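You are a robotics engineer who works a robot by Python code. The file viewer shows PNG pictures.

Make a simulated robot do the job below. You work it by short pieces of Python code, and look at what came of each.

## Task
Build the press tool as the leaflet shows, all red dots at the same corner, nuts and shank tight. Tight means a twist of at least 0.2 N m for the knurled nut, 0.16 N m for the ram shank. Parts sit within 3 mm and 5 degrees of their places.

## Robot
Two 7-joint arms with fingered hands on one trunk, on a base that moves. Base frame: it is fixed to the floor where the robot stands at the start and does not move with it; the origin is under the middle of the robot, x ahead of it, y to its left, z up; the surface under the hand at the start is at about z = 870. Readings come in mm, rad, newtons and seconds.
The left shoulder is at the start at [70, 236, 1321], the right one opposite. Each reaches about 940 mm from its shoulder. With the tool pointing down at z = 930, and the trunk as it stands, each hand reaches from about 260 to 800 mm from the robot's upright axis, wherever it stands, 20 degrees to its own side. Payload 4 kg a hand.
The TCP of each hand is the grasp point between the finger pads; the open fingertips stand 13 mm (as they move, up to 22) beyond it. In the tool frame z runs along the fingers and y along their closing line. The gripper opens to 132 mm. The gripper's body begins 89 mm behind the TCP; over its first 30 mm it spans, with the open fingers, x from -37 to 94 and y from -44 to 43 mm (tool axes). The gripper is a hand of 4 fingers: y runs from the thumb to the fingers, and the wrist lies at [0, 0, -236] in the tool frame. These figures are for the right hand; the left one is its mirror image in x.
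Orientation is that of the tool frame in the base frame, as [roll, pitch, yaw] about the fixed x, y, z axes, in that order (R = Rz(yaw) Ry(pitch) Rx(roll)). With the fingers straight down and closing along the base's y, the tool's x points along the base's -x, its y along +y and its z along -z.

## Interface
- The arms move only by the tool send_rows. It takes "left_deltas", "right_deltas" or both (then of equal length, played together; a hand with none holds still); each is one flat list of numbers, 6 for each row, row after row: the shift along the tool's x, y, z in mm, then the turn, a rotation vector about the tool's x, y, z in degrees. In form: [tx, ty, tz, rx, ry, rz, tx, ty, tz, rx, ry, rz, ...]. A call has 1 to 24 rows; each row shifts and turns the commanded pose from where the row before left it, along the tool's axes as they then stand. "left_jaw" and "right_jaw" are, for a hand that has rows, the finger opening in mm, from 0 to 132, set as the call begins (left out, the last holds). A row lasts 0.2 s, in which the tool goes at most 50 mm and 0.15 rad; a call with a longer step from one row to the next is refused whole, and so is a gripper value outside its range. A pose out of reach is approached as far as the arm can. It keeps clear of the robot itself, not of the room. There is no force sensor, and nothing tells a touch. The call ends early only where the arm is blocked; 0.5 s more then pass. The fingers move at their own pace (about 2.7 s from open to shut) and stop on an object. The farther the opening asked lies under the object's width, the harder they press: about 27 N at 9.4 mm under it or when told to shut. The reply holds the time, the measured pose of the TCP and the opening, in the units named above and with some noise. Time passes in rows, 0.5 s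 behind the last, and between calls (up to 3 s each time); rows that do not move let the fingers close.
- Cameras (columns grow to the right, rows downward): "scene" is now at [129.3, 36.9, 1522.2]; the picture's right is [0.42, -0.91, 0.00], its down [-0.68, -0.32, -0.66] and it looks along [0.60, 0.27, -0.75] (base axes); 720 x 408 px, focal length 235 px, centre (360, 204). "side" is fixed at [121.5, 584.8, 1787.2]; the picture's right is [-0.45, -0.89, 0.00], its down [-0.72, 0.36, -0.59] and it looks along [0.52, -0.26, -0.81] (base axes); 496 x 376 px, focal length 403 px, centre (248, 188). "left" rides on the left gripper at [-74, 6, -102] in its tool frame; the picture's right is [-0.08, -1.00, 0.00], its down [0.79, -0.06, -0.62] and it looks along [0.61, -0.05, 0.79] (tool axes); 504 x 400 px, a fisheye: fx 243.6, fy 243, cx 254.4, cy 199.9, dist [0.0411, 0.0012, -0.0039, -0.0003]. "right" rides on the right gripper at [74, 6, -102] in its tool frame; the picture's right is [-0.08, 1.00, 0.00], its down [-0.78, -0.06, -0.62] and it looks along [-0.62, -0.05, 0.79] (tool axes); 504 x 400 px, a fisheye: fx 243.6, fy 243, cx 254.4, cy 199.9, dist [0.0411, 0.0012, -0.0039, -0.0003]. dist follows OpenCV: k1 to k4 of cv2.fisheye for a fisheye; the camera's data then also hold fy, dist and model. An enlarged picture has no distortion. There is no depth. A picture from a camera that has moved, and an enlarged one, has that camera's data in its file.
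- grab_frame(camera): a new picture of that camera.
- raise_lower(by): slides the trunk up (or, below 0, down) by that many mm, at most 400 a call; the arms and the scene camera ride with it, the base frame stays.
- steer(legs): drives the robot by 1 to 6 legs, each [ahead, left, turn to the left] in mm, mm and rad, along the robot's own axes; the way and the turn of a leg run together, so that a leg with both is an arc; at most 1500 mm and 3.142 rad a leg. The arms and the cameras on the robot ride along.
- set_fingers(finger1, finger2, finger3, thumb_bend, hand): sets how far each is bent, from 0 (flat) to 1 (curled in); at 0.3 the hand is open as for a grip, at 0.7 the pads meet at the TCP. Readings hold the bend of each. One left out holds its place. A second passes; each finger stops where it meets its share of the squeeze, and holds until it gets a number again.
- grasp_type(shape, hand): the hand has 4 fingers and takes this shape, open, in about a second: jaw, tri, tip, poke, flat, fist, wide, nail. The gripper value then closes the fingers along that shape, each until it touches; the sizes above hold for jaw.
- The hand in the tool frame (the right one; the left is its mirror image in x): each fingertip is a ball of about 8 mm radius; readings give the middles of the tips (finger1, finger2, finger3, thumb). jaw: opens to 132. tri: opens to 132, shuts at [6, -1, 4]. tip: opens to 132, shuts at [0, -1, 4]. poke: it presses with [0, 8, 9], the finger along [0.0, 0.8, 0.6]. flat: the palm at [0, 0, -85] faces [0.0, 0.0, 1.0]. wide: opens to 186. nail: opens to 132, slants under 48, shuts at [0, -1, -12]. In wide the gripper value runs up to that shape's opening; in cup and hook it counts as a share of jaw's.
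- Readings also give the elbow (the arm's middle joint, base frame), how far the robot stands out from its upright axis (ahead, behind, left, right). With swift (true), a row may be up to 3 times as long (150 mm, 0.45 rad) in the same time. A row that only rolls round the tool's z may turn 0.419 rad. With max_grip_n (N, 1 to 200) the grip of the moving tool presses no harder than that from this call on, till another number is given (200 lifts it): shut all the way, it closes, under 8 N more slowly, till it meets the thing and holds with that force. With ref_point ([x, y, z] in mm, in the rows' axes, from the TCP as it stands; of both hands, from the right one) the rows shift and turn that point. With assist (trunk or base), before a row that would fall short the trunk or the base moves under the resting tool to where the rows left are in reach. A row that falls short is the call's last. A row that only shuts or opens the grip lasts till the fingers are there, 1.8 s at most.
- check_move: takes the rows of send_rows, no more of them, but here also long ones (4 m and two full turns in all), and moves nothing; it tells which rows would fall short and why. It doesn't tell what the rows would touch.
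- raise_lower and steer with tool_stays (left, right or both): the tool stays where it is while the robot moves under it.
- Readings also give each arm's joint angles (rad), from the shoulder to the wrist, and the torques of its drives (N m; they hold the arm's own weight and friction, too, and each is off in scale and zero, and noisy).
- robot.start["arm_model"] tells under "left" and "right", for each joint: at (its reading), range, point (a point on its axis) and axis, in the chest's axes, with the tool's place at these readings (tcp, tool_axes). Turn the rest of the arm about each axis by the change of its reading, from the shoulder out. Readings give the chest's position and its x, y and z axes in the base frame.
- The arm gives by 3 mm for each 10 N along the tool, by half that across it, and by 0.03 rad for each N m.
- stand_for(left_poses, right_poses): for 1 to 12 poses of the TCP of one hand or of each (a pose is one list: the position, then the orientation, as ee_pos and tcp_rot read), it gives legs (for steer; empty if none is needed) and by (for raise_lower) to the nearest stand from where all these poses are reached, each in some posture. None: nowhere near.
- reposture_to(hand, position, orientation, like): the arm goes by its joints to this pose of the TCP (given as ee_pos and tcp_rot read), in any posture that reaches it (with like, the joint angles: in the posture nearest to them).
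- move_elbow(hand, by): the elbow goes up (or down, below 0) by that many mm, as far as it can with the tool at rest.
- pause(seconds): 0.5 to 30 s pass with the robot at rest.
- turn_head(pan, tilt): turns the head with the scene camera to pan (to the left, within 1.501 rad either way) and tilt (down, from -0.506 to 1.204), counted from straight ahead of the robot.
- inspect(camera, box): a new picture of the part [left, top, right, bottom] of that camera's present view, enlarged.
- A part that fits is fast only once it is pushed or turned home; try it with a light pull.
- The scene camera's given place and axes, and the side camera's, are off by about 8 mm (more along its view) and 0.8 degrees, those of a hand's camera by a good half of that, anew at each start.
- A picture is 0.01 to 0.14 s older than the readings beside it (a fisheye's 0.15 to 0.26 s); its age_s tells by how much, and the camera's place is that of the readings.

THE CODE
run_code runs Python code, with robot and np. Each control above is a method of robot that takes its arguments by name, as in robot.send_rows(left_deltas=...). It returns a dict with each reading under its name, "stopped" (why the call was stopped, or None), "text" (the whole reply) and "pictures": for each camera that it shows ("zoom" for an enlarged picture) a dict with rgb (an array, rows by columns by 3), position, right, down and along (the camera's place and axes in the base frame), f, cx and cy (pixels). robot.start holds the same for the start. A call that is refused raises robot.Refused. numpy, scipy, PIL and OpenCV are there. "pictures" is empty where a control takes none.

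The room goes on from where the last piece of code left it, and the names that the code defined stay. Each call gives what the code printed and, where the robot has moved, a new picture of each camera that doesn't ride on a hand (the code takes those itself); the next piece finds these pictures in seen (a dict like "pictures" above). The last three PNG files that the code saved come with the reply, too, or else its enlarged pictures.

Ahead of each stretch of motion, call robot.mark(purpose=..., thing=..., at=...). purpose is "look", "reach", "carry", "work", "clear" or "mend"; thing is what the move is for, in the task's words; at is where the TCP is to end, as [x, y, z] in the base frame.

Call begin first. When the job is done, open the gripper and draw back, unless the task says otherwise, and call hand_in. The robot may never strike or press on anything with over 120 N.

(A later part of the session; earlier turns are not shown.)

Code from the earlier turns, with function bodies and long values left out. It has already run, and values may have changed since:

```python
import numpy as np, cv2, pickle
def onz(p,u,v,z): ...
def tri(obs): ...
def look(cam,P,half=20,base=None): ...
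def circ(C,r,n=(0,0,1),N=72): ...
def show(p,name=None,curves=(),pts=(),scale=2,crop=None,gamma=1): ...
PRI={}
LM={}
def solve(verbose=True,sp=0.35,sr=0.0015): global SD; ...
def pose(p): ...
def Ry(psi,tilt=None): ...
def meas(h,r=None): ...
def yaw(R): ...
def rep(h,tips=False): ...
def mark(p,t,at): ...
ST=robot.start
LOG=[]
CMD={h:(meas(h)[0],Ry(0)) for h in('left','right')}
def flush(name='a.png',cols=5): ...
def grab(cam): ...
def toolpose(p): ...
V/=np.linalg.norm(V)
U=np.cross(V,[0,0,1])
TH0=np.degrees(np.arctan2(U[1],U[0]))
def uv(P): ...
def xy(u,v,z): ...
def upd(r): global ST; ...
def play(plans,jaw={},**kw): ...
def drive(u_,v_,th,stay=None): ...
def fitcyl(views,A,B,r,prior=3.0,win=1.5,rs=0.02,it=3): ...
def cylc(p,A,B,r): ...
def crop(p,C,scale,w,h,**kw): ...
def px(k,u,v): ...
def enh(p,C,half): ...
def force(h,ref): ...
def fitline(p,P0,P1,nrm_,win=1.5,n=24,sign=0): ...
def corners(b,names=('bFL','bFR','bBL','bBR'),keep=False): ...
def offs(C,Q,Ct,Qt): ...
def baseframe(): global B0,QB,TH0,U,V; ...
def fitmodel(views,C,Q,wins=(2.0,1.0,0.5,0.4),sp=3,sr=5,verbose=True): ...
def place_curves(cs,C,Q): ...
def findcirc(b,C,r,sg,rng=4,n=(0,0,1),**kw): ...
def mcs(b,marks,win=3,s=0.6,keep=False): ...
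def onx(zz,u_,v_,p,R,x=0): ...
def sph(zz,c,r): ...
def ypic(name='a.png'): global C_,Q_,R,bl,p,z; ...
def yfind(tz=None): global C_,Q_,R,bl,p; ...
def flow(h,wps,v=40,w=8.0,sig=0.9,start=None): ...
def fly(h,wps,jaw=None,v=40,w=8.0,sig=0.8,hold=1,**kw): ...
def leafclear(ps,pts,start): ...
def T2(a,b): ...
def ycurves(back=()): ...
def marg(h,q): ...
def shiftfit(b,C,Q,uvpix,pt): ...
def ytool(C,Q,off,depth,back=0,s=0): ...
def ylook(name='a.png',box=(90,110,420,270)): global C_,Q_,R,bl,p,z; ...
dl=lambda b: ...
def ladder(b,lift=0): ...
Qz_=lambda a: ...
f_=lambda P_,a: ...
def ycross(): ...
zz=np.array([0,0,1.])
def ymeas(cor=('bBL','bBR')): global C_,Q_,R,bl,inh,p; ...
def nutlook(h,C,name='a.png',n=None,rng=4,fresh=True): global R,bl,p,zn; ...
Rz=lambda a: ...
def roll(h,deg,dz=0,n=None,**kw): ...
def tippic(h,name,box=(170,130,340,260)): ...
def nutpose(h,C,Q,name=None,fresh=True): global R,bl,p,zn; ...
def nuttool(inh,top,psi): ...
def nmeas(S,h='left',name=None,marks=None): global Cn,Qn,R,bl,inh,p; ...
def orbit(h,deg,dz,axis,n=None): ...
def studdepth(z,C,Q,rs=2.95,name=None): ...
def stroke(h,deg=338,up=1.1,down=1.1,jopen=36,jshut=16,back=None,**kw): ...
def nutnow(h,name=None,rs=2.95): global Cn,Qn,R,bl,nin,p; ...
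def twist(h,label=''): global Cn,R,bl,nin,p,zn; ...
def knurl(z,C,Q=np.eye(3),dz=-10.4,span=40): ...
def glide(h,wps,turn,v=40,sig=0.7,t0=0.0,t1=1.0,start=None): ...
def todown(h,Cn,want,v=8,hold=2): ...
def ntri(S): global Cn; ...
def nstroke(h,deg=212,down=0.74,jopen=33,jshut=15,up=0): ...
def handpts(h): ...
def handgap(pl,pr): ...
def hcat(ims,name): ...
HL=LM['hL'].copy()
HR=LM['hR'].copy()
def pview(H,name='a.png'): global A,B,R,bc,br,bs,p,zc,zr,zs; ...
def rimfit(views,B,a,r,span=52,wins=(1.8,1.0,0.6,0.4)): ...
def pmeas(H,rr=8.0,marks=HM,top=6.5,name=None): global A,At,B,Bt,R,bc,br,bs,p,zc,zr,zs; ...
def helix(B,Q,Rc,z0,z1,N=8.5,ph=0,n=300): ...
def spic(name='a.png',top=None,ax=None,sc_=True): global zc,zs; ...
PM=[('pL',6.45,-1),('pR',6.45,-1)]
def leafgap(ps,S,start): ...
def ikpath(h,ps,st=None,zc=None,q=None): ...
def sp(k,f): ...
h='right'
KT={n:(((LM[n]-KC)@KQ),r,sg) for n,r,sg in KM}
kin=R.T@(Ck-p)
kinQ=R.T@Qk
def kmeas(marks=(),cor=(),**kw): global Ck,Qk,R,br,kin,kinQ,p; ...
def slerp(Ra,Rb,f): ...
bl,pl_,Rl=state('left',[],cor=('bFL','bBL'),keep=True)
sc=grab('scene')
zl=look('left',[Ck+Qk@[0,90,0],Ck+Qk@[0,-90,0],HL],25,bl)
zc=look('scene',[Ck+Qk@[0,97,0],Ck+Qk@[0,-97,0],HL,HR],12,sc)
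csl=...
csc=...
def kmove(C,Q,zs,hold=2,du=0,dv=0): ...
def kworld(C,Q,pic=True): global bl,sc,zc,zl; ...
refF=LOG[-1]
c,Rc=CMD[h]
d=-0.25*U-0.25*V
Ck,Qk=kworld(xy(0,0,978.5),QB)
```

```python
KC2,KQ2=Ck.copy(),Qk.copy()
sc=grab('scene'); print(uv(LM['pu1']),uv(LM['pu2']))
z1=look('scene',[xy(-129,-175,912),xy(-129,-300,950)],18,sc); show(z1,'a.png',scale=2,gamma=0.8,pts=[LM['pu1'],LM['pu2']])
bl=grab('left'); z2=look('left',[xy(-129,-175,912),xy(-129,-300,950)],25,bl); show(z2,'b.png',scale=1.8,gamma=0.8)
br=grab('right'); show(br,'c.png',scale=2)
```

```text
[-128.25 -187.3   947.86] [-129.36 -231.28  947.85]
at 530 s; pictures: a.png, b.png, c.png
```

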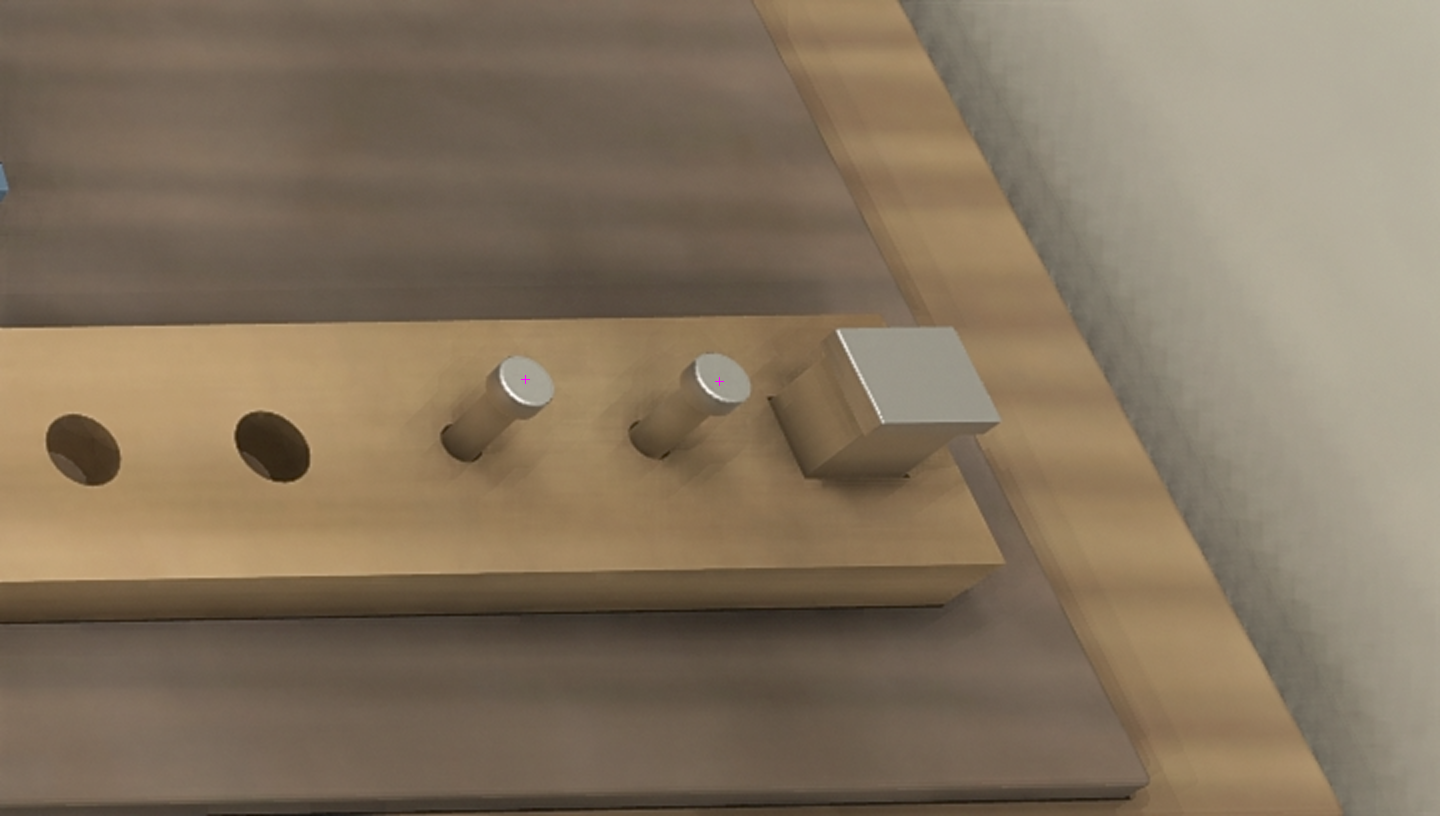

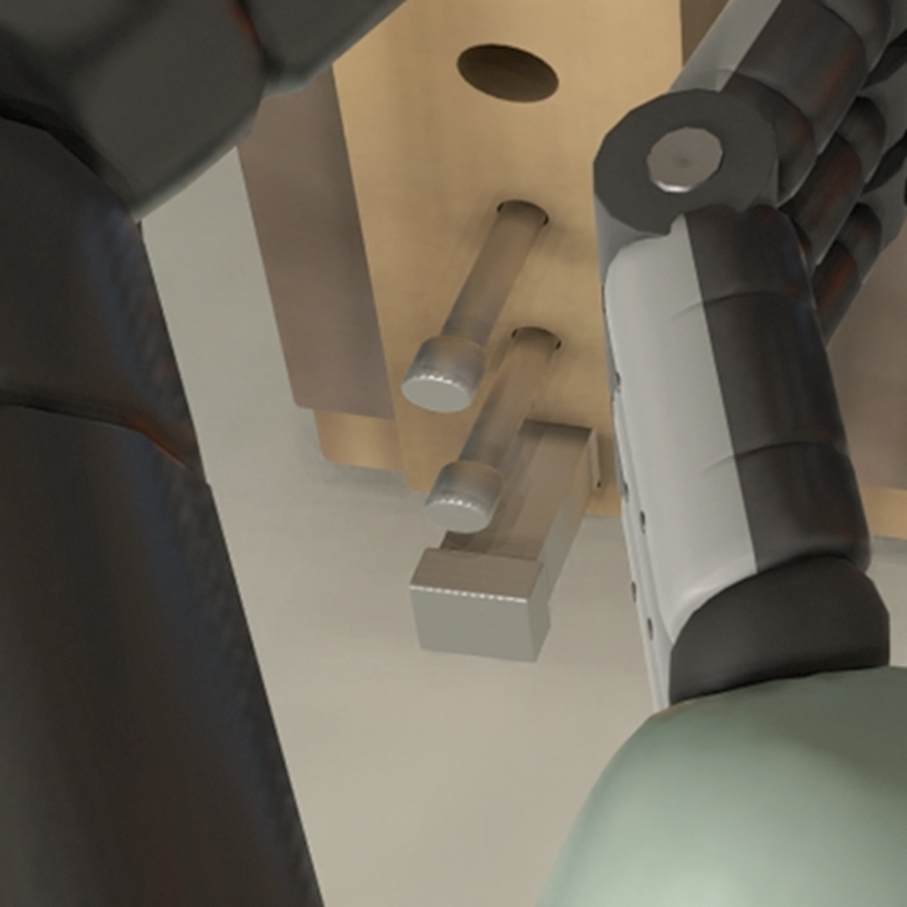

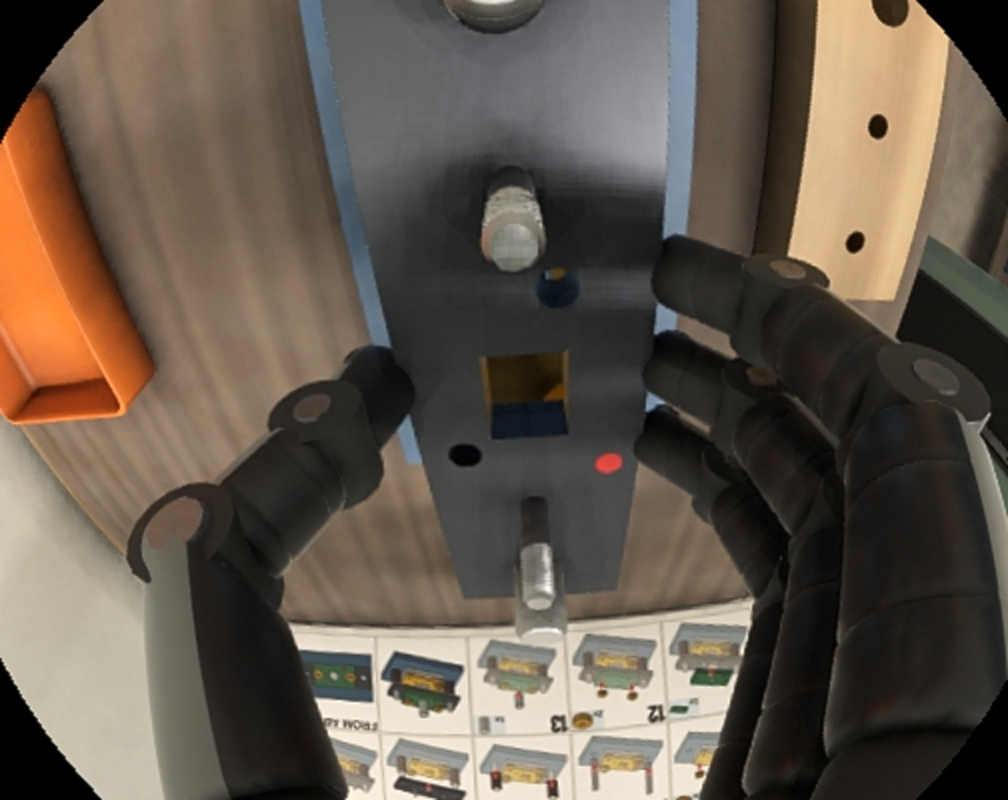

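```python
last=None
for r in LOG:
    P=uv(r['right_ee_pos'])
    if last is None or np.linalg.norm(P-last)>40:
        x,y,hd=r['robot x, y, heading']; print(r['time_s'],P.round(),'psi',round(yaw(meas('right',r)[1])-TH0),'elbow',uv(r['right_elbow']).round(),'stand',uv([x,y,0])[:2].round(),round(np.degrees(hd)-TH0),'zc',r['chest position'][2],np.round(r['right_joint angles'],2)); last=P
print(robot.start['arm_model']['right']['range'])
p,R=toolpose(br); Ck_,Qk_=p+R@kin,R@kinQ
zq=look('right',Ck_+Qk_@[-4,0,0],22,br)
out=[]
for a,b_,n in [((-13.5,-9),(-13.5,9),(1,0)),((5,-9),(5,9),(1,0)),((-11,12),(3,12),(0,1)),((-11,-12),(3,-12),(0,1))]:
    P0,P1,i=fitline(zq,Ck_+Qk_@[*a,0],Ck_+Qk_@[*b_,0],Qk_@[*n,0],2.0); print(((P0-Ck_)@Qk_).round(2),((P1-Ck_)@Qk_).round(2),i); out.append(np.array([P0,P1]))
show(zq,'a.png',scale=1.6,gamma=0.5,curves=out)
print([ (uv(onz(z1,u_/2,v_/2,947.9)).round(1)) for u_,v_ in [(837,329),(954,327),(999,421),(882,423)]])
print([ (uv(onz(z1,u_/2,v_/2,912.6)).round(1)) for u_,v_ in [(768,398),(805,477),(910,477)]])
```

```text
0.9 [-133.  -25. 1092.] psi -18 elbow [-338. -220. 1455.] stand [-641.  121.] -18 zc 1322.1 [ 2.    0.08 -1.92  1.51 -1.29  0.44  1.42]
4.2 [-136.   -0. 1034.] psi -90 elbow [-324. -213. 1414.] stand [-641.  121.] -18 zc 1323.7 [ 1.87  0.03 -1.91  1.5  -1.26  0.33  2.71]
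5.7 [-133.   -6.  966.] psi -90 elbow [-315. -206. 1375.] stand [-641.  121.] -18 zc 1319.2 [ 1.78  0.01 -2.    1.45 -1.17  0.26  2.7 ]
16.7 [-15.  12. 980.] psi -21 elbow [-307.  -74. 1362.] stand [-641.  121.] -18 zc 1324.4 [ 1.78 -0.41 -2.48  0.74 -0.9   0.83  1.41]
22.6 [ 17.  44. 955.] psi 37 elbow [-186. -140. 1384.] stand [-584.  120.] -3 zc 1320.4 [ 1.82  0.1  -2.24  1.25 -0.97  0.48  0.53]
33.2 [-129.  -51.  931.] psi -90 elbow [-228. -294. 1348.] stand [-584.  120.] -3 zc 1321.9 [ 1.7   0.57 -1.99  1.94 -1.21 -0.03  2.87]
40.5 [-19. -45. 955.] psi 37 elbow [-205. -229. 1396.] stand [-584.  120.] -3 zc 1320.5 [ 1.85  0.35 -2.2   1.53 -1.03  0.29  0.48]
47.0 [ 51. -75. 989.] psi 8 elbow [-197. -204. 1386.] stand [-584.  120.] -3 zc 1320.1 [ 1.82  0.28 -2.17  1.2  -1.15  0.42  0.74]
58.6 [ 221. -173.  941.] psi -100 elbow [ -48. -232. 1338.] stand [-536.  103.] 30 zc 1324.6 [ 1.74  1.09 -2.17  1.05 -1.21  0.28  2.26]
60.2 [ 222. -175.  898.] psi -100 elbow [ -46. -224. 1315.] stand [-536.  103.] 30 zc 1324.6 [ 1.62  1.06 -2.15  1.   -1.12  0.3   2.27]
66.7 [ -0.   1. 973.] psi 0 elbow [ -71. -265. 1360.] stand [-536.  103.] 30 zc 1324.4 [ 1.92  1.2  -2.12  2.14 -1.31 -0.02  1.43]
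73.3 [ -0.   2. 920.] psi 0 elbow [ -61. -250. 1342.] stand [-536.  103.] 30 zc 1324.5 [ 1.78  1.16 -2.15  2.06 -1.19 -0.1   1.38]
79.1 [ 205. -191.  974.] psi 127 elbow [ -69. -258. 1357.] stand [-536.  103.] 30 zc 1322.1 [ 1.94  1.16 -2.31  1.17 -1.26  0.29 -1.69]
83.8 [ 273. -249.  919.] psi 153 elbow [ -12. -185. 1302.] stand [-525.   96.] 35 zc 1318.9 [ 1.59  1.06 -2.29  0.57 -1.14  0.58 -2.42]
93.1 [ -1. -48. 957.] psi -180 elbow [ -84. -299. 1324.] stand [-525.   96.] 35 zc 1324.5 [ 1.82  1.48 -2.02  2.2  -1.42 -0.11 -1.82]
105.0 [170.  47. 976.] psi 62 elbow [  -5. -167. 1363.] stand [-525.   96.] 35 zc 1320.1 [ 1.85  1.02 -2.09  1.51 -1.3   0.17  0.01]
110.7 [291. 118. 922.] psi -46 elbow [  30.    7. 1304.] stand [-523.  143.] 40 zc 1321.1 [ 1.56  0.77 -2.    0.72 -1.26  0.31  1.51]
112.5 [290. 119. 878.] psi -47 elbow [  28.   27. 1275.] stand [-523.  143.] 40 zc 1321.1 [ 1.46  0.71 -2.    0.61 -1.19  0.35  1.5 ]
119.3 [ -1.  45. 957.] psi 0 elbow [ -48. -214. 1322.] stand [-523.  143.] 40 zc 1320.6 [ 1.8   1.47 -2.    2.23 -1.43 -0.08  1.45]
139.7 [  -0.   41. 1094.] psi 0 elbow [ -63. -229. 1440.] stand [-523.  143.] 40 zc 1430.4 [ 2.46  1.51 -2.58  2.32 -1.46 -0.07  1.48]
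153.5 [-181. -120. 1085.] psi 10 elbow [-352. -307. 1525.] stand [-530.  208.] -20 zc 1431.9 [ 1.98  0.64 -2.21  2.12 -1.08  0.08  0.86]
229.9 [-183. -120. 1015.] psi 10 elbow [-348. -309. 1461.] stand [-530.  208.] -20 zc 1365.4 [ 1.96  0.64 -2.21  2.12 -1.08  0.07  0.86]
437.2 [-127.  -97. 1037.] psi -90 elbow [-317. -289. 1440.] stand [-530.  208.] -20 zc 1371.9 [ 1.83  0.55 -1.99  1.93 -1.23  0.11  2.56]
438.9 [-127.  -99.  995.] psi -90 elbow [-309. -285. 1418.] stand [-530.  208.] -20 zc 1369.7 [ 1.77  0.53 -2.04  1.89 -1.17  0.05  2.54]
444.0 [-128.  -98. 1039.] psi -90 elbow [-316. -287. 1442.] stand [-530.  208.] -20 zc 1369.2 [ 1.86  0.55 -2.01  1.94 -1.23  0.13  2.57]
447.1 [   4.   79. 1018.] psi -90 elbow [-205. -104. 1416.] stand [-530.  208.] -20 zc 1367.7 [ 1.75 -0.07 -1.98  1.3  -1.2   0.28  2.61]
456.0 [-128. -143. 1033.] psi -90 elbow [-342. -307. 1443.] stand [-530.  208.] -20 zc 1370.9 [ 1.87  0.63 -2.06  1.9  -1.2   0.13  2.44]
463.7 [   2.  -75. 1016.] psi -90 elbow [-243. -204. 1423.] stand [-530.  208.] -20 zc 1369.2 [ 1.77  0.23 -2.04  1.39 -1.18  0.24  2.38]
472.1 [ -59. -235. 1051.] psi -20 elbow [-330. -292. 1459.] stand [-530.  208.] -20 zc 1369.9 [ 1.92  0.56 -2.19  1.51 -1.16  0.31  0.91]
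481.5 [  35. -254.  977.] psi -20 elbow [-244. -211. 1372.] stand [-530.  208.] -20 zc 1372.8 [ 1.63  0.24 -2.19  0.79 -1.15  0.45  0.62]
516.1 [  34. -252.  902.] psi -21 elbow [-237. -193. 1315.] stand [-530.  208.] -20 zc 1366.1 [ 1.48  0.18 -2.22  0.63 -1.06  0.46  0.6 ]
521.6 [  34. -254.  943.] psi -21 elbow [-242. -209. 1345.] stand [-530.  208.] -20 zc 1366.3 [ 1.57  0.24 -2.17  0.75 -1.13  0.42  0.61]
525.7 [   0.    3. 1033.] psi 90 elbow [-227. -139. 1463.] stand [-530.  208.] -20 zc 1365.5 [ 1.92  0.03 -2.2   1.42 -1.    0.43 -0.52]
530.0 [  2.  -1. 981.] psi 90 elbow [-216. -135. 1429.] stand [-530.  208.] -20 zc 1365.3 [ 1.81  0.01 -2.24  1.36 -0.95  0.38 -0.55]
[[-1.15192, 2.96706], [-0.40143, 2.56563], [-2.56563, 2.56563], [0.03491, 2.51327], [-1.46608, 1.46608], [-2.00713, 2.00713], [-3.00197, 3.00197]]
[-13.92  -9.     0.  ] [-11.79   9.     0.  ] 0.2916666666666667
[ 7.09 -9.   -0.  ] [ 7.38  9.   -0.  ] 0.5
[-11.    11.54  -0.  ] [ 3.   13.06  0.  ] 0.375
[-11.   -10.73   0.  ] [  3.  -13.1   0. ] 0.25
[array([-117.5, -264. ,  947.9]), array([-117.4, -291.3,  947.9]), array([-139.5, -290.4,  947.9]), array([-139.5, -263.8,  947.9])]
[array([-119.1, -264.8,  912.6]), array([-138.1, -264.9,  912.6]), array([-138.4, -289.6,  912.6])]
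at 530 s; pictures: a.png
```

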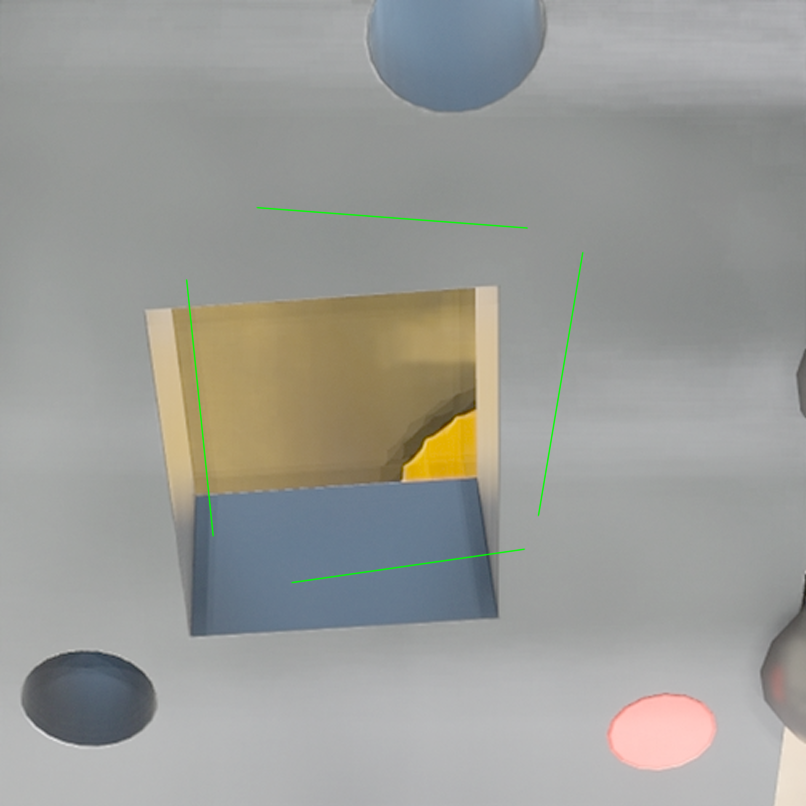

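```python
sq=[onz(zq,u_/1.6,v_/1.6,Ck_[2]) for u_,v_ in [(146,310),(497,286),(498,617),(191,636)]]; print([((P-Ck_)@Qk_).round(2).tolist() for P in sq])
c,Rc=CMD[h]; mark('clear','punch holder',c+zz*68)
play({h:[(c+zz*1.5,Rc)]*3+[(c+zz*k,Rc) for k in (10,28,48,62,68)]},{h:76}); rep(h,True)
Ck,Qk=kworld(xy(0,0,980.3),QB)
br=grab(h); show(br,'c.png',scale=2,gamma=0.7)
```

```text
[[9.47, -7.26, 0.01], [-9.4, -7.23, -0.03], [-9.41, 16.91, 0.01], [9.51, 16.92, 0.05]]
right t 532.2 pos [ 647.6   84.7 1046. ] yaw 108.21 tilt [0.17 0.58] | meas-cmd [ 0.4  -0.09  0.92] [-0.29  0.02  0.25] | w 75.3 q [ 1.93  0.04 -2.18  1.42 -1.03  0.45 -0.55]
  tips [[23.3, 45.0, 4.8], [0.2, 45.7, 4.7], [-23.8, 44.3, 4.9], [-0.2, -48.1, 3.7]] bend [0.47, 0.47, 0.47, 0.47]
left bFL(-0.9,0.3) bBL(-0.9,0.3)
scene bFL(-0.0,0.2) ~bFR(-0.3,-0.2) ~bBL(-0.2,0.2)
model inl 0.90 n 305 sd [0.03 0.06 0.06] [0.04 0.08 0.02]
part off: u -0.01 v -0.22 z -19.63 | about u -0.10 v 0.23 z 0.22
at 532 s; pictures: scene, side, b.png, a.png, c.png
```

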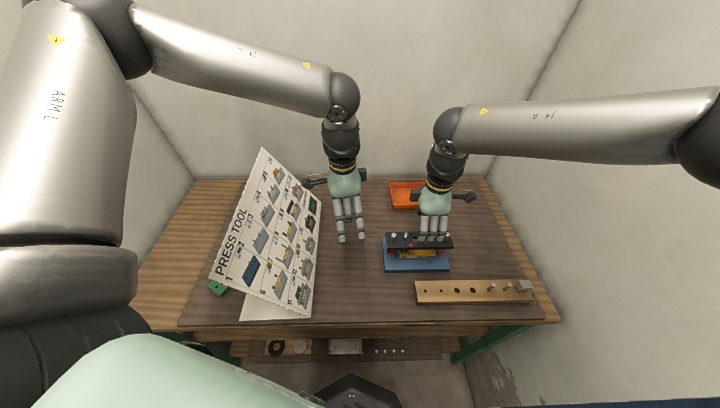

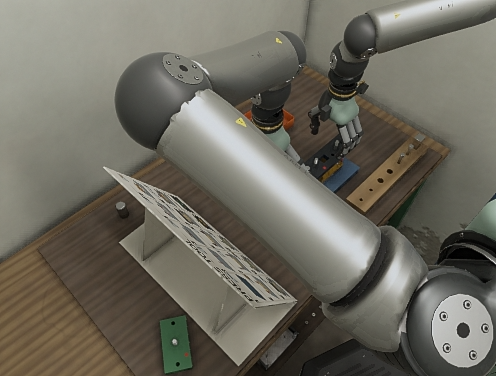

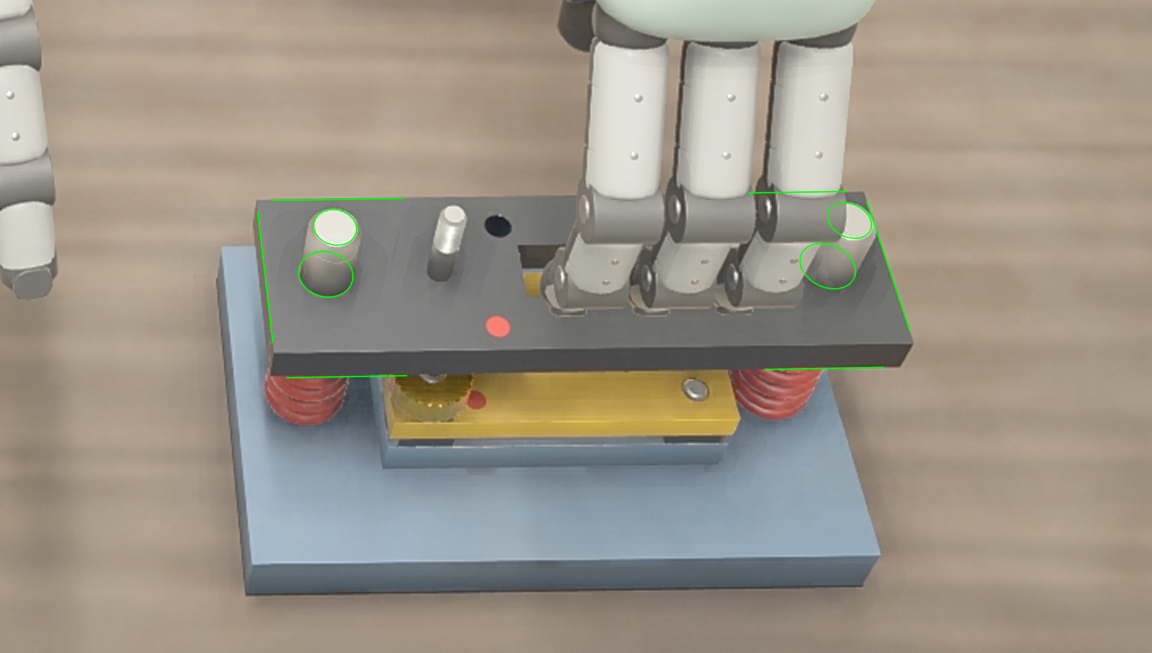

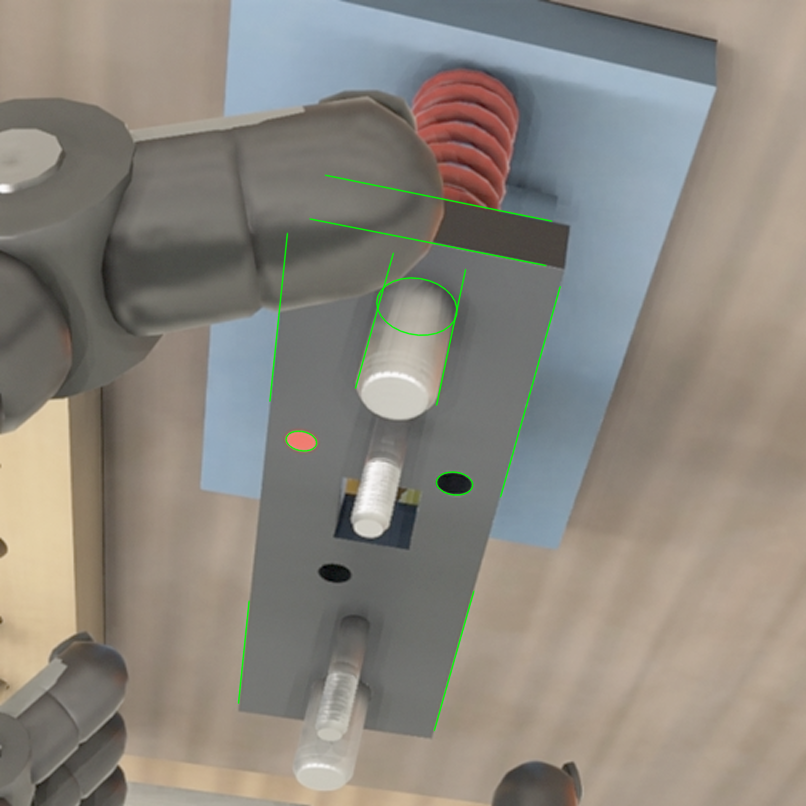

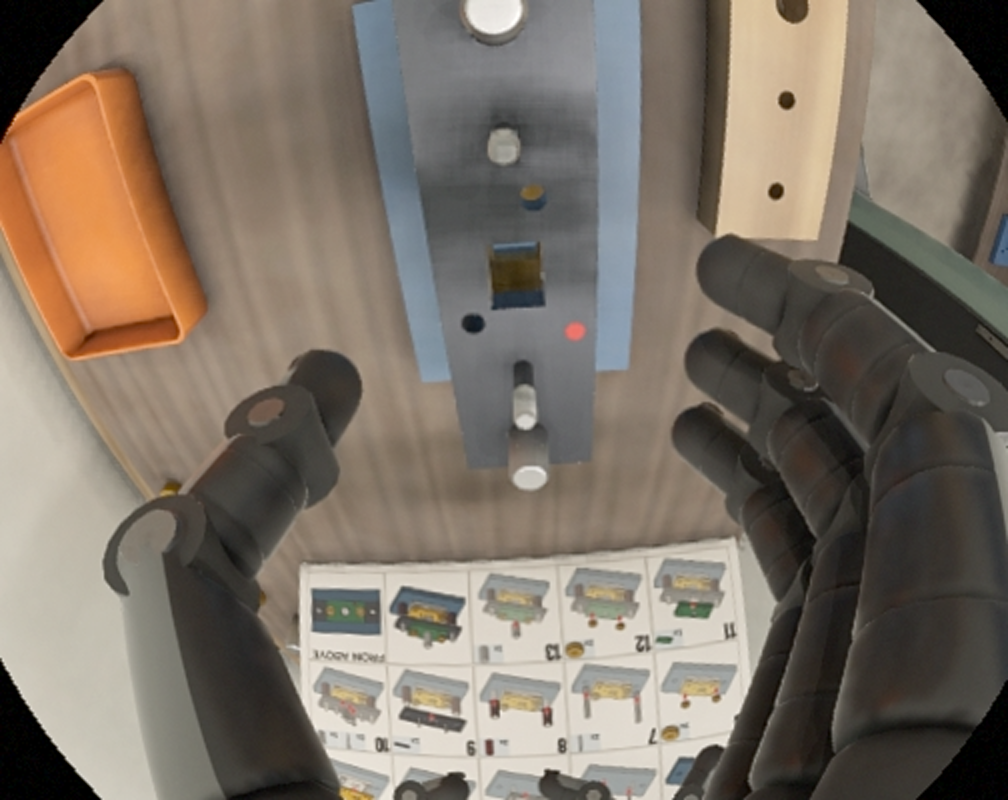

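```python
KC2,KQ2=Ck.copy(),Qk.copy()
KN={'KpF':('kpF',4.3,1),'KpN':('kpN',4.3,1),'Kdot':('kdot',3.48,0),'KsF':('ksF',2.97,-1),'KsN':('ksN',2.97,-1)}
for n,(o,r,sg) in KN.items(): LM[n]=KC2+KQ2@KT[o][0]; PRI[n]=(LM[n].copy(),0.25)
HK=[(n,r,sg) for n,(o,r,sg) in KN.items()]
for b in (br,bl,sc): mcs(b,HK+PM,keep=True)
corners(br,('bFL','bBL')); solve(False); flush('a.png',10)
print({n:uv(LM[n]).round(2).tolist() for n in list(KN)+['pL','pR']})
upd(robot.grasp_type(shape='tip',hand='right'))
mark('reach','round punch',LM['pu1'])
drive(-530,225,-30,stay='left'); rep('right',True); rep('left'); print(uv(meas('right')[0]),yaw(meas('right')[1])-TH0,ST['chest position'])
```

```text
right KpF(1.5,0.8) ~KpN(-2.8,1.9) Kdot(1.3,0.8) KsF(1.3,1.0) ~KsN(1.3,0.7) pL(1.3,0.8)
left KpF(-0.1,-0.1) KpN(-0.1,0.2) Kdot(-0.1,-0.0) KsF(0.1,-0.6) KsN(-0.1,-0.1) pL(-0.3,0.3) ~pR(-0.3,0.3)
scene KpF(0.3,-0.1) ~KpN(1.4,3.4) Kdot(0.1,-0.1) KsF(0.4,-0.3) ~KsN(1.0,-1.3) pL(-0.1,-0.1) ~pR(-0.1,-0.2)
right bFL(1.2,0.7) bBL(1.6,0.9)
{'KpF': [16.53, 21.9, 980.29], 'KpN': [-7.35, -22.28, 980.33], 'Kdot': [-20.07, 27.81, 980.46], 'KsF': [-0.02, 42.93, 1011.47], 'KsN': [0.26, -43.22, 1011.38], 'pL': [-0.17, 77.92, 1005.32], 'pR': [0.1, -78.05, 1005.5]}
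stand [-526.46  226.64  -30.3 ] [('left', array([ 2.8, -2.6,  0.3]), array([ -35.,  479., 1492.])), ('right', array([-19.1, -81.2,   0.3]), array([-295., -174., 1472.]))]
right t 535.1 pos [ 628.2    2.9 1045.2] yaw 98.19 tilt [0.25 0.65] | meas-cmd [0. 0. 0.] [0. 0. 0.] | w 131.2 q [ 1.93  0.04 -2.18  1.42 -1.03  0.45 -0.55]
  tips [[23.1, 99.9, -10.3], [-0.2, 74.2, 4.0], [-23.1, 102.0, -11.4], [0.5, -76.3, 3.4]] bend [0.02, 0.3, 0.01, 0.3]
left t 535.1 pos [ 602.4  293.2 1086. ] yaw 118.41 tilt [0.13 0.24] | meas-cmd [0. 0. 0.] [0. 0. 0.] | w 36.0 q [ 2.16  0.8  -2.26  2.02 -1.19  0.26  0.27]
[ -43.62  -71.6  1045.2 ] 80.08790094752136 [78.9, 136.5, 1368.0]
at 535 s; pictures: scene, side, a.png
```

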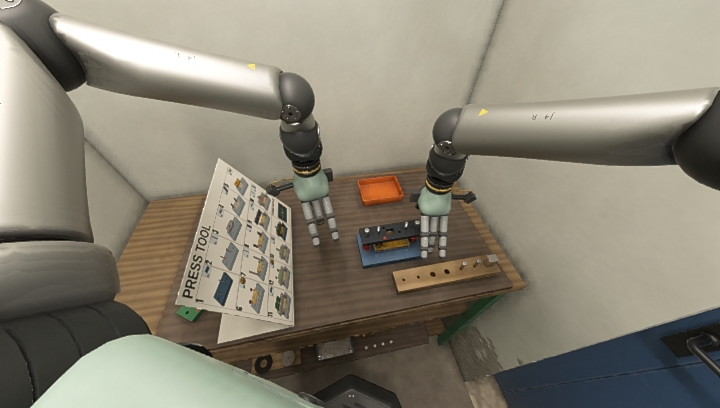

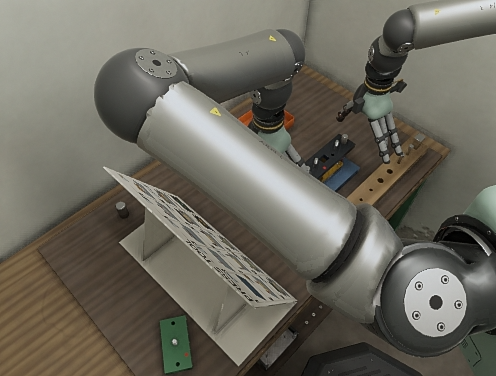

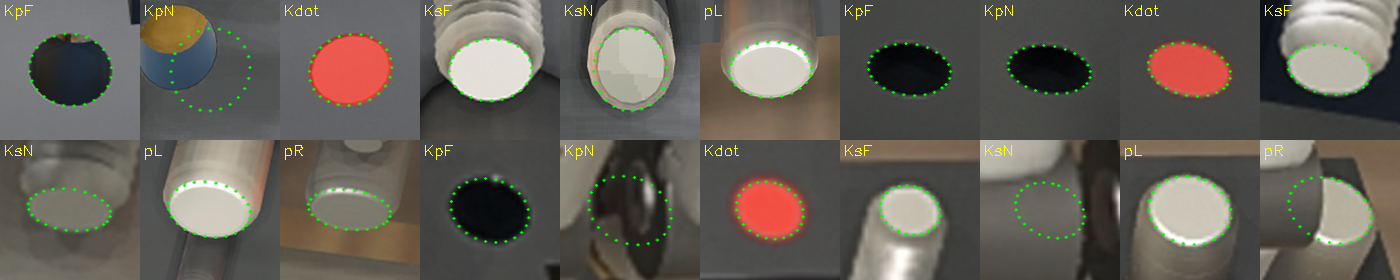

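```python
h='right'; sc=grab('scene'); corners(sc,('bFL','bFR')); mcs(sc,HK+PM+[('pu1',5.3,-1),('pu2',5.3,-1)],keep=True); solve(False)
c,Rc=CMD[h]; Rlev=Ry(yaw(Rc))
CMD0=CMD[h]
ps=glide(h,[(xy(-100,-150,1040),22),(xy(-128.3,-187.3,1000),20),(xy(-128.3,-187.3,972),16)],-170.1,t1=0.85)
N=len(ps); ps=[(q,slerp(Q,Ry(yaw(Q)),min(1,(i+1)/4))) for i,(q,Q) in enumerate(ps)]
print([(uv(a).round().tolist(),round(yaw(Q)-TH0)) for a,Q in ps])
play({h:ps+[ps[-1]]*2},{h:30},swift=True); rep(h,True); print(uv(ST['right_elbow']))
br=grab(h); p,R=toolpose(br)
z,C,r,inl=findcirc(br,LM['pu1'],5.3,0,4); print(uv(C),r,inl)
zs=look(h,[LM['pu1'],LM['pu1']-zz*35],16,br); show(zs,'a.png',scale=1.6,gamma=0.8,curves=[circ(C,r)]); flush('b.png',9); show(br,'c.png',scale=2)
```

```text
scene ~bFL(-0.2,0.6) ~bFR(-2.4,2.3)
scene KpF(-0.1,0.5) KpN(-0.1,0.6) Kdot(-0.1,0.6) KsF(-0.0,0.5) KsN(-0.0,0.5) pL(-0.1,0.5) pR(-0.3,0.2) ~pu1(-0.5,0.5) ~pu2(1.0,-0.3)
[([-45.0, -74.0, 1045.0], 63), ([-53.0, -85.0, 1044.0], 47), ([-65.0, -102.0, 1043.0], 30), ([-78.0, -119.0, 1042.0], 13), ([-90.0, -136.0, 1041.0], -3), ([-101.0, -152.0, 1036.0], -20), ([-111.0, -164.0, 1025.0], -37), ([-120.0, -176.0, 1012.0], -53), ([-127.0, -185.0, 998.0], -70), ([-128.0, -187.0, 984.0], -87), ([-128.0, -187.0, 974.0], -90), ([-128.0, -187.0, 972.0], -90)]
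right t 538.4 pos [ 583.1 -132.   972.3] yaw -71.54 tilt [0.12 0.  ] | meas-cmd [-0.55  1.38  0.3 ] [0.12 0.   0.38] | w 30.2 q [ 1.67  0.47 -1.98  1.58 -1.21  0.08  2.14]
  tips [[22.6, 101.3, -10.2], [0.1, 23.0, 5.0], [-23.3, 99.1, -8.8], [0.5, -25.1, 2.9]] bend [0.02, 0.61, 0.04, 0.6]
[-378.86 -290.07 1382.2 ]
[-127.35 -186.15  947.89] 5.8032949649194565 1.0
at 538 s; pictures: scene, side, a.png, b.png, c.png
```

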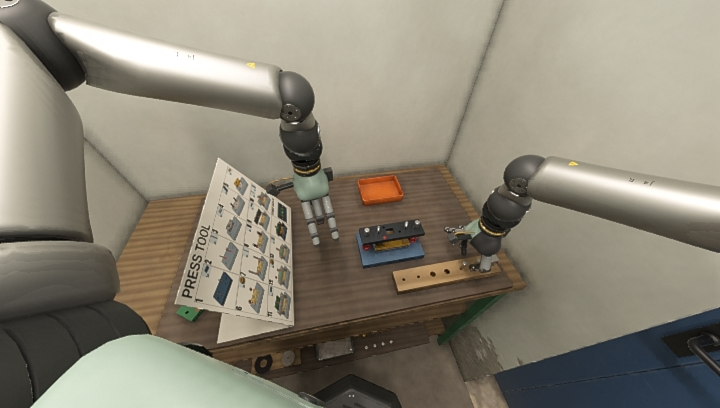

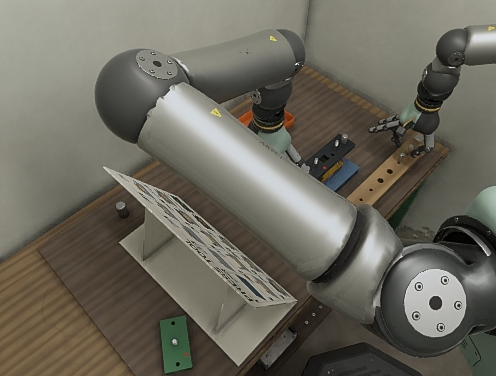

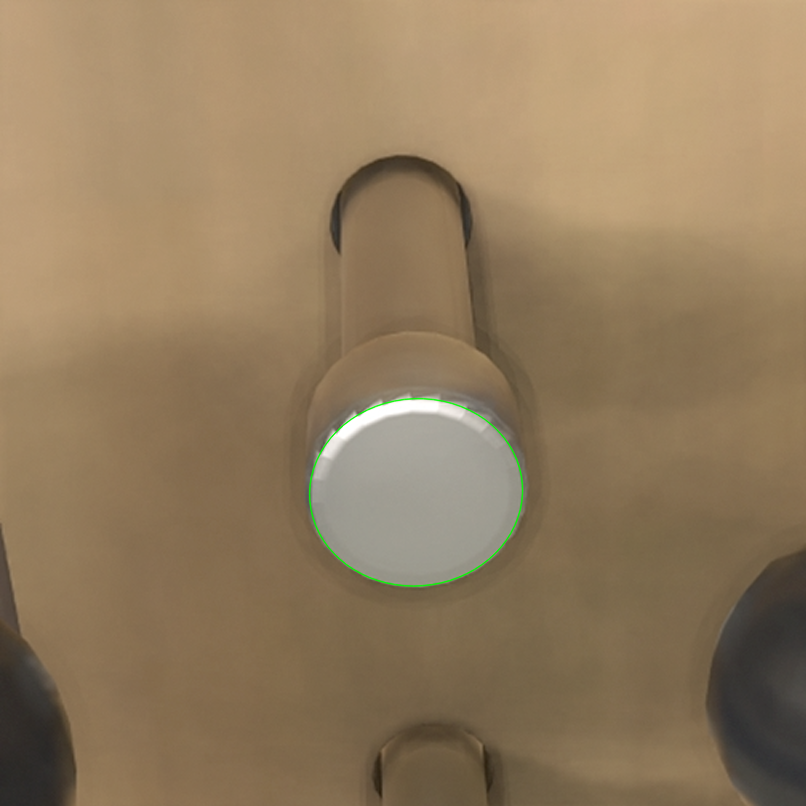

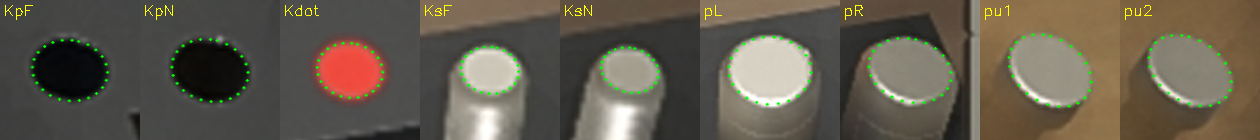

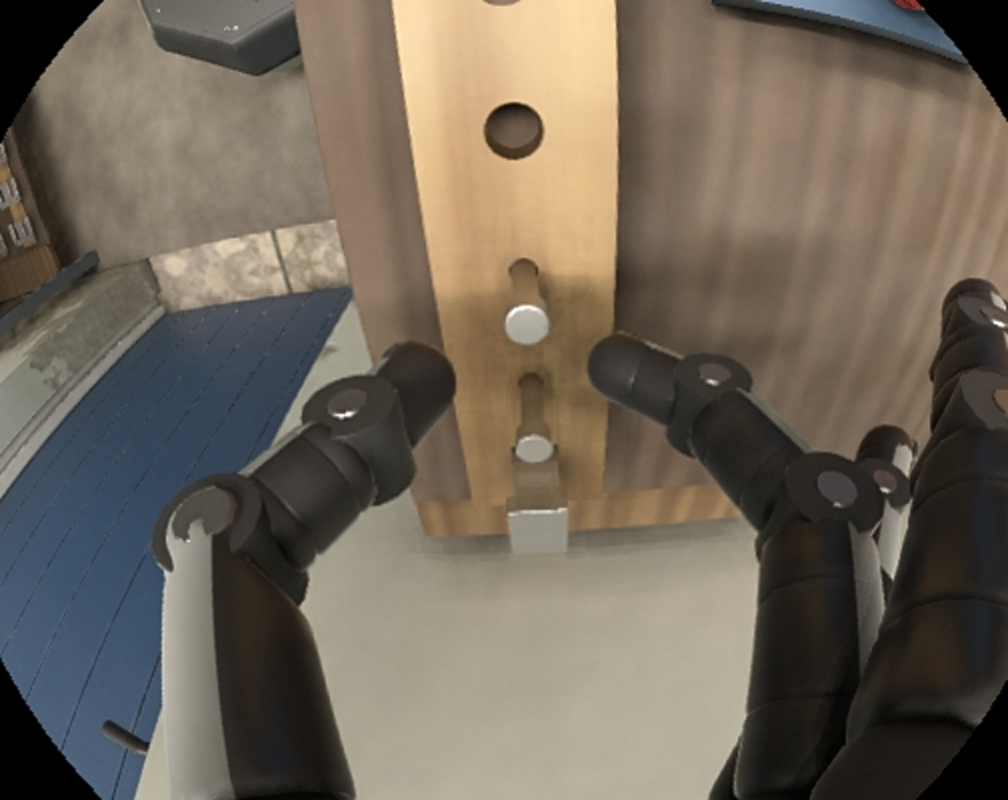

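```python
PU=C.copy(); todown(h,PU,[0.3,-1.0,-1.0],v=12,hold=2)
def headlook(C,name='a.png',r=5.8):
    global br,p,R,zs
    br=grab(h); p,R=toolpose(br); z,C1,r1,inl=findcirc(br,C,r,0,3); o=pose(z)[0]
    zs=look(h,[C1,C1-zz*20],22,br); show(zs,name,scale=1.4,gamma=0.8,curves=[circ(C1,r1)],pts=[p+R@np.array(t) for t in (ST[h+'_fingertips'][1],ST[h+'_fingertips'][3])])
    print('head',uv(C1),'r %.2f (%.2f)'%(r1,inl),'in tool',R.T@(C1-p)); return C1
C1=headlook(PU); print(ST[h+'_fingertips'])
```

```text
right t 539.7 pos [ 586.1 -133.2  945.4] yaw -71.54 tilt [0.12 0.  ] | meas-cmd [ 0.32  0.14 -1.19] [ 0.19 -0.02  0.38] | w 30.2 q [ 1.62  0.45 -1.99  1.53 -1.17  0.06  2.12]
head [-127.53 -187.55  947.89] r 5.77 (0.97) in tool [ 0.35 -1.61 -2.49]
[[23.2, 102.7, -12.2], [0.1, 23.0, 5.0], [-23.3, 102.8, -12.5], [0.5, -25.1, 2.9]]
at 540 s; pictures: scene, side, a.png
```

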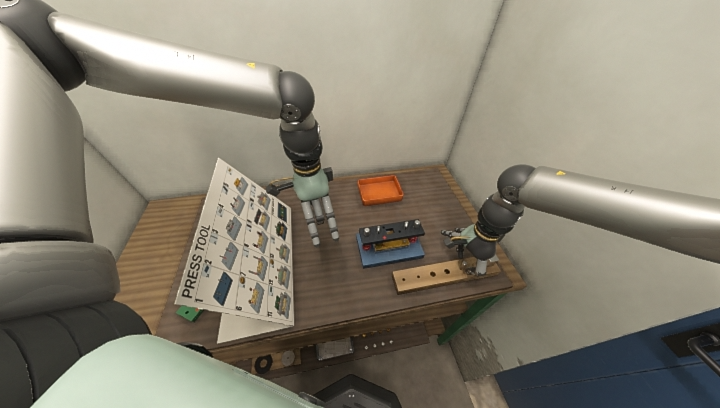

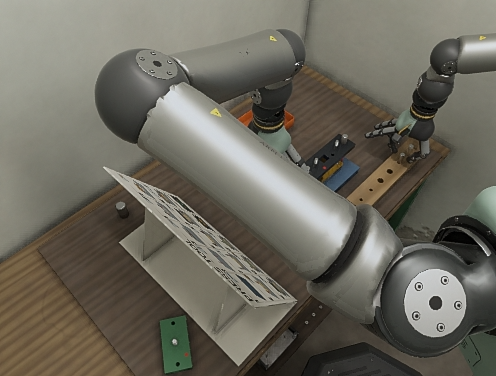

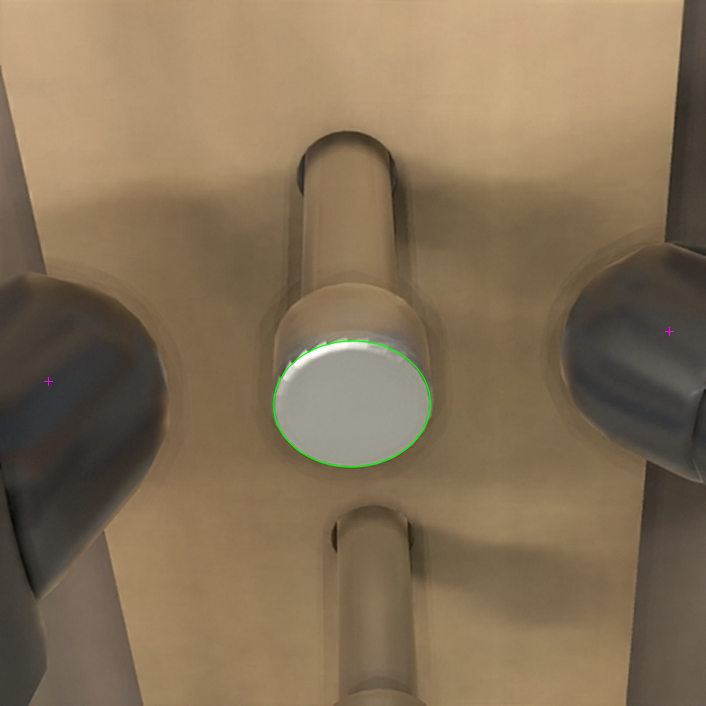

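```python
c,Rc=CMD[h]; c2=c+Rc@np.array([-0.2,-0.5,-1.0]); ref=LOG[-1]
play({h:[(c2,Rc)]*5},{h:0},max_grip_n=12); rep(h,True)
mark('carry','round punch',xy(16.5,21.9,1045))
play({h:[(c2+zz*k,Rc) for k in (4,12,22,32,42,48,48)]}); rep(h,True); print(force(h,ref))
br=grab(h); p,R=toolpose(br); T=p+R@np.array([0.2,-1,-1.2])
zs=look(h,[T,T-zz*62],14,br); sc=grab('scene'); zc=look('scene',[T,T-zz*62],20,sc)
hcat([show(zs,None,scale=1.6,gamma=0.8),crop(zc,T-zz*30,2,600,800,gamma=0.8)],'a.png')
```

```text
right t 541.2 pos [ 585.  -133.   947.3] yaw -71.54 tilt [0.12 0.  ] | meas-cmd [-0.37  0.68 -0.29] [ 0.19 -0.02  0.38] | w 8.8 q [ 1.62  0.45 -1.99  1.53 -1.17  0.06  2.12]
  tips [[22.9, 98.9, -9.4], [0.0, 9.6, 4.6], [-23.3, 101.2, -9.5], [-0.2, -16.0, 3.5]] bend [0.04, 0.69, 0.03, 0.66]
right t 543.1 pos [ 585.8 -132.7  994.8] yaw -71.54 tilt [0.12 0.  ] | meas-cmd [ 0.43  0.98 -0.79] [ 0.19 -0.02  0.38] | w 8.7 q [ 1.7   0.47 -1.96  1.59 -1.24  0.1   2.14]
  tips [[23.4, 86.2, 1.2], [0.0, 9.6, 4.6], [-22.9, 77.4, 4.5], [-0.2, -16.0, 3.5]] bend [0.18, 0.69, 0.26, 0.66]
[ 0.04 -0.01 -0.35]
at 543 s; pictures: scene, side, a.png
```

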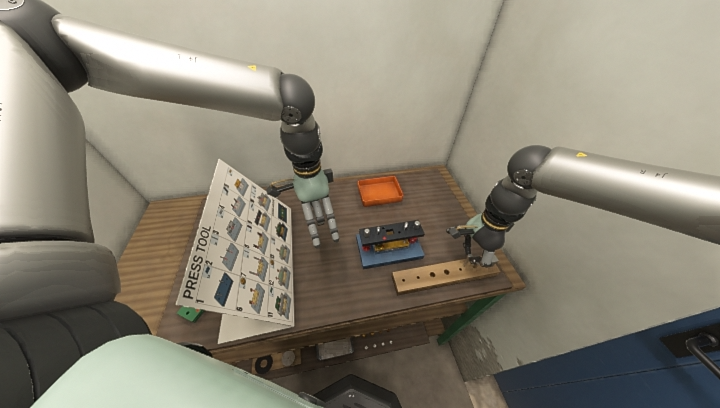

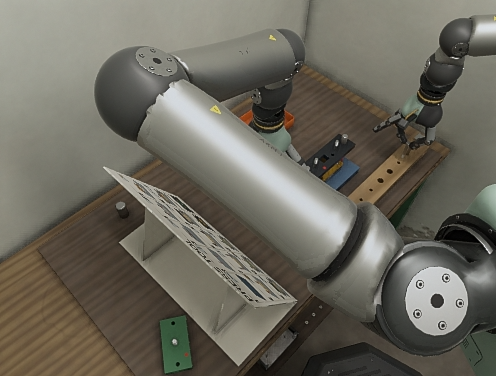

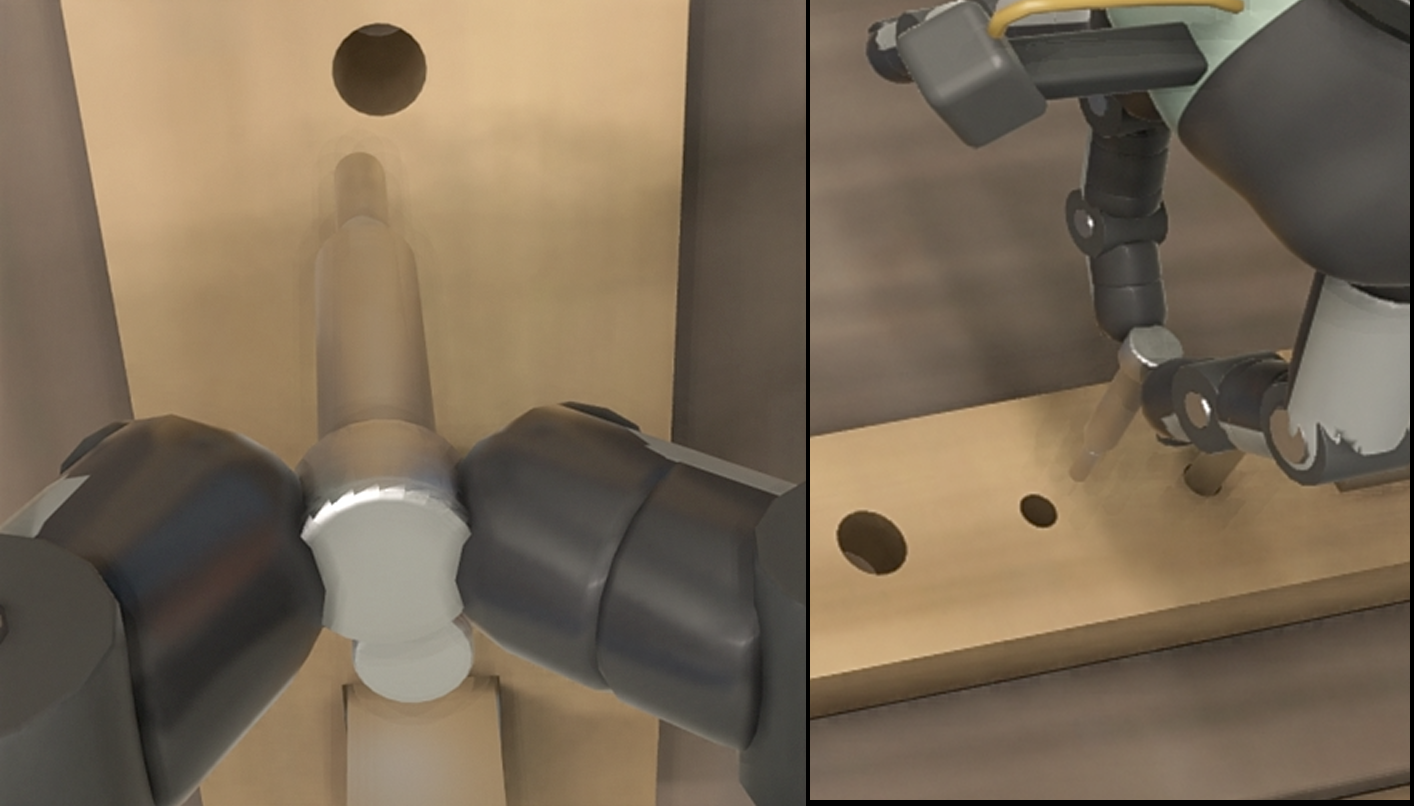

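```python
mcs(sc,HK+PM); solve(False)
Th,_=tri([(zs,383/1.6,563/1.6),(zc,*px(-1,1155-810,349)[1:])]); Tb,_2=tri([(zs,360/1.6,172/1.6),(zc,*px(-1,1078-810,474)[1:])]); print(uv(Th),uv(Tb),_,_2,np.linalg.norm(Th-Tb),R.T@(Th-p),R.T@(Tb-p))
A1,B1=fitcyl([(zs,0.3,0.68),(zc,0.33,0.68)],Th,Tb,4.0,prior=1.5,rs=0.1); print(uv(A1),uv(B1),R.T@(A1-p),R.T@(B1-p))
a=(A1-B1)/np.linalg.norm(A1-B1)
def pcs(z,A,a,L=63.5): return [circ(A,5.8,a),circ(A-8*a,6,a),circ(A-(L-15)*a,4,a),circ(A-L*a,2.25,a)]+cylc(z,A-8*a,A-(L-15)*a,4)
hcat([show(zs,None,scale=1.6,gamma=0.8,curves=pcs(zs,A1,a)),crop(enh(zc,Tb+a*20,20),T-zz*30,3,600,800,gamma=0.8,curves=pcs(zc,A1,a))],'a.png')
```

```text
scene KpF(-0.1,0.5) KpN(-0.2,0.5) Kdot(-0.2,0.5) KsF(-0.1,0.6) KsN(-0.1,0.4) pL(-0.2,0.4) pR(-0.4,0.4)
[-128.27 -188.41  992.81] [-129.96 -188.45  934.19] [0.12, 0.12] [0.77, 0.77] 58.63981770286054 [-1.08 -2.24  1.99] [-1.25 -3.97 60.6 ]
cyl r 4.14 res [-0.1  1.  -0.1  0.8 -0.7 -1.3 -1.  -0.1] score [0.99 0.94 0.48 0.9 ]
[-128.08 -188.19  992.82] [-129.84 -189.16  934.17] [-0.87 -2.04  1.98] [-1.96 -3.85 60.62]
at 543 s; pictures: a.png
```

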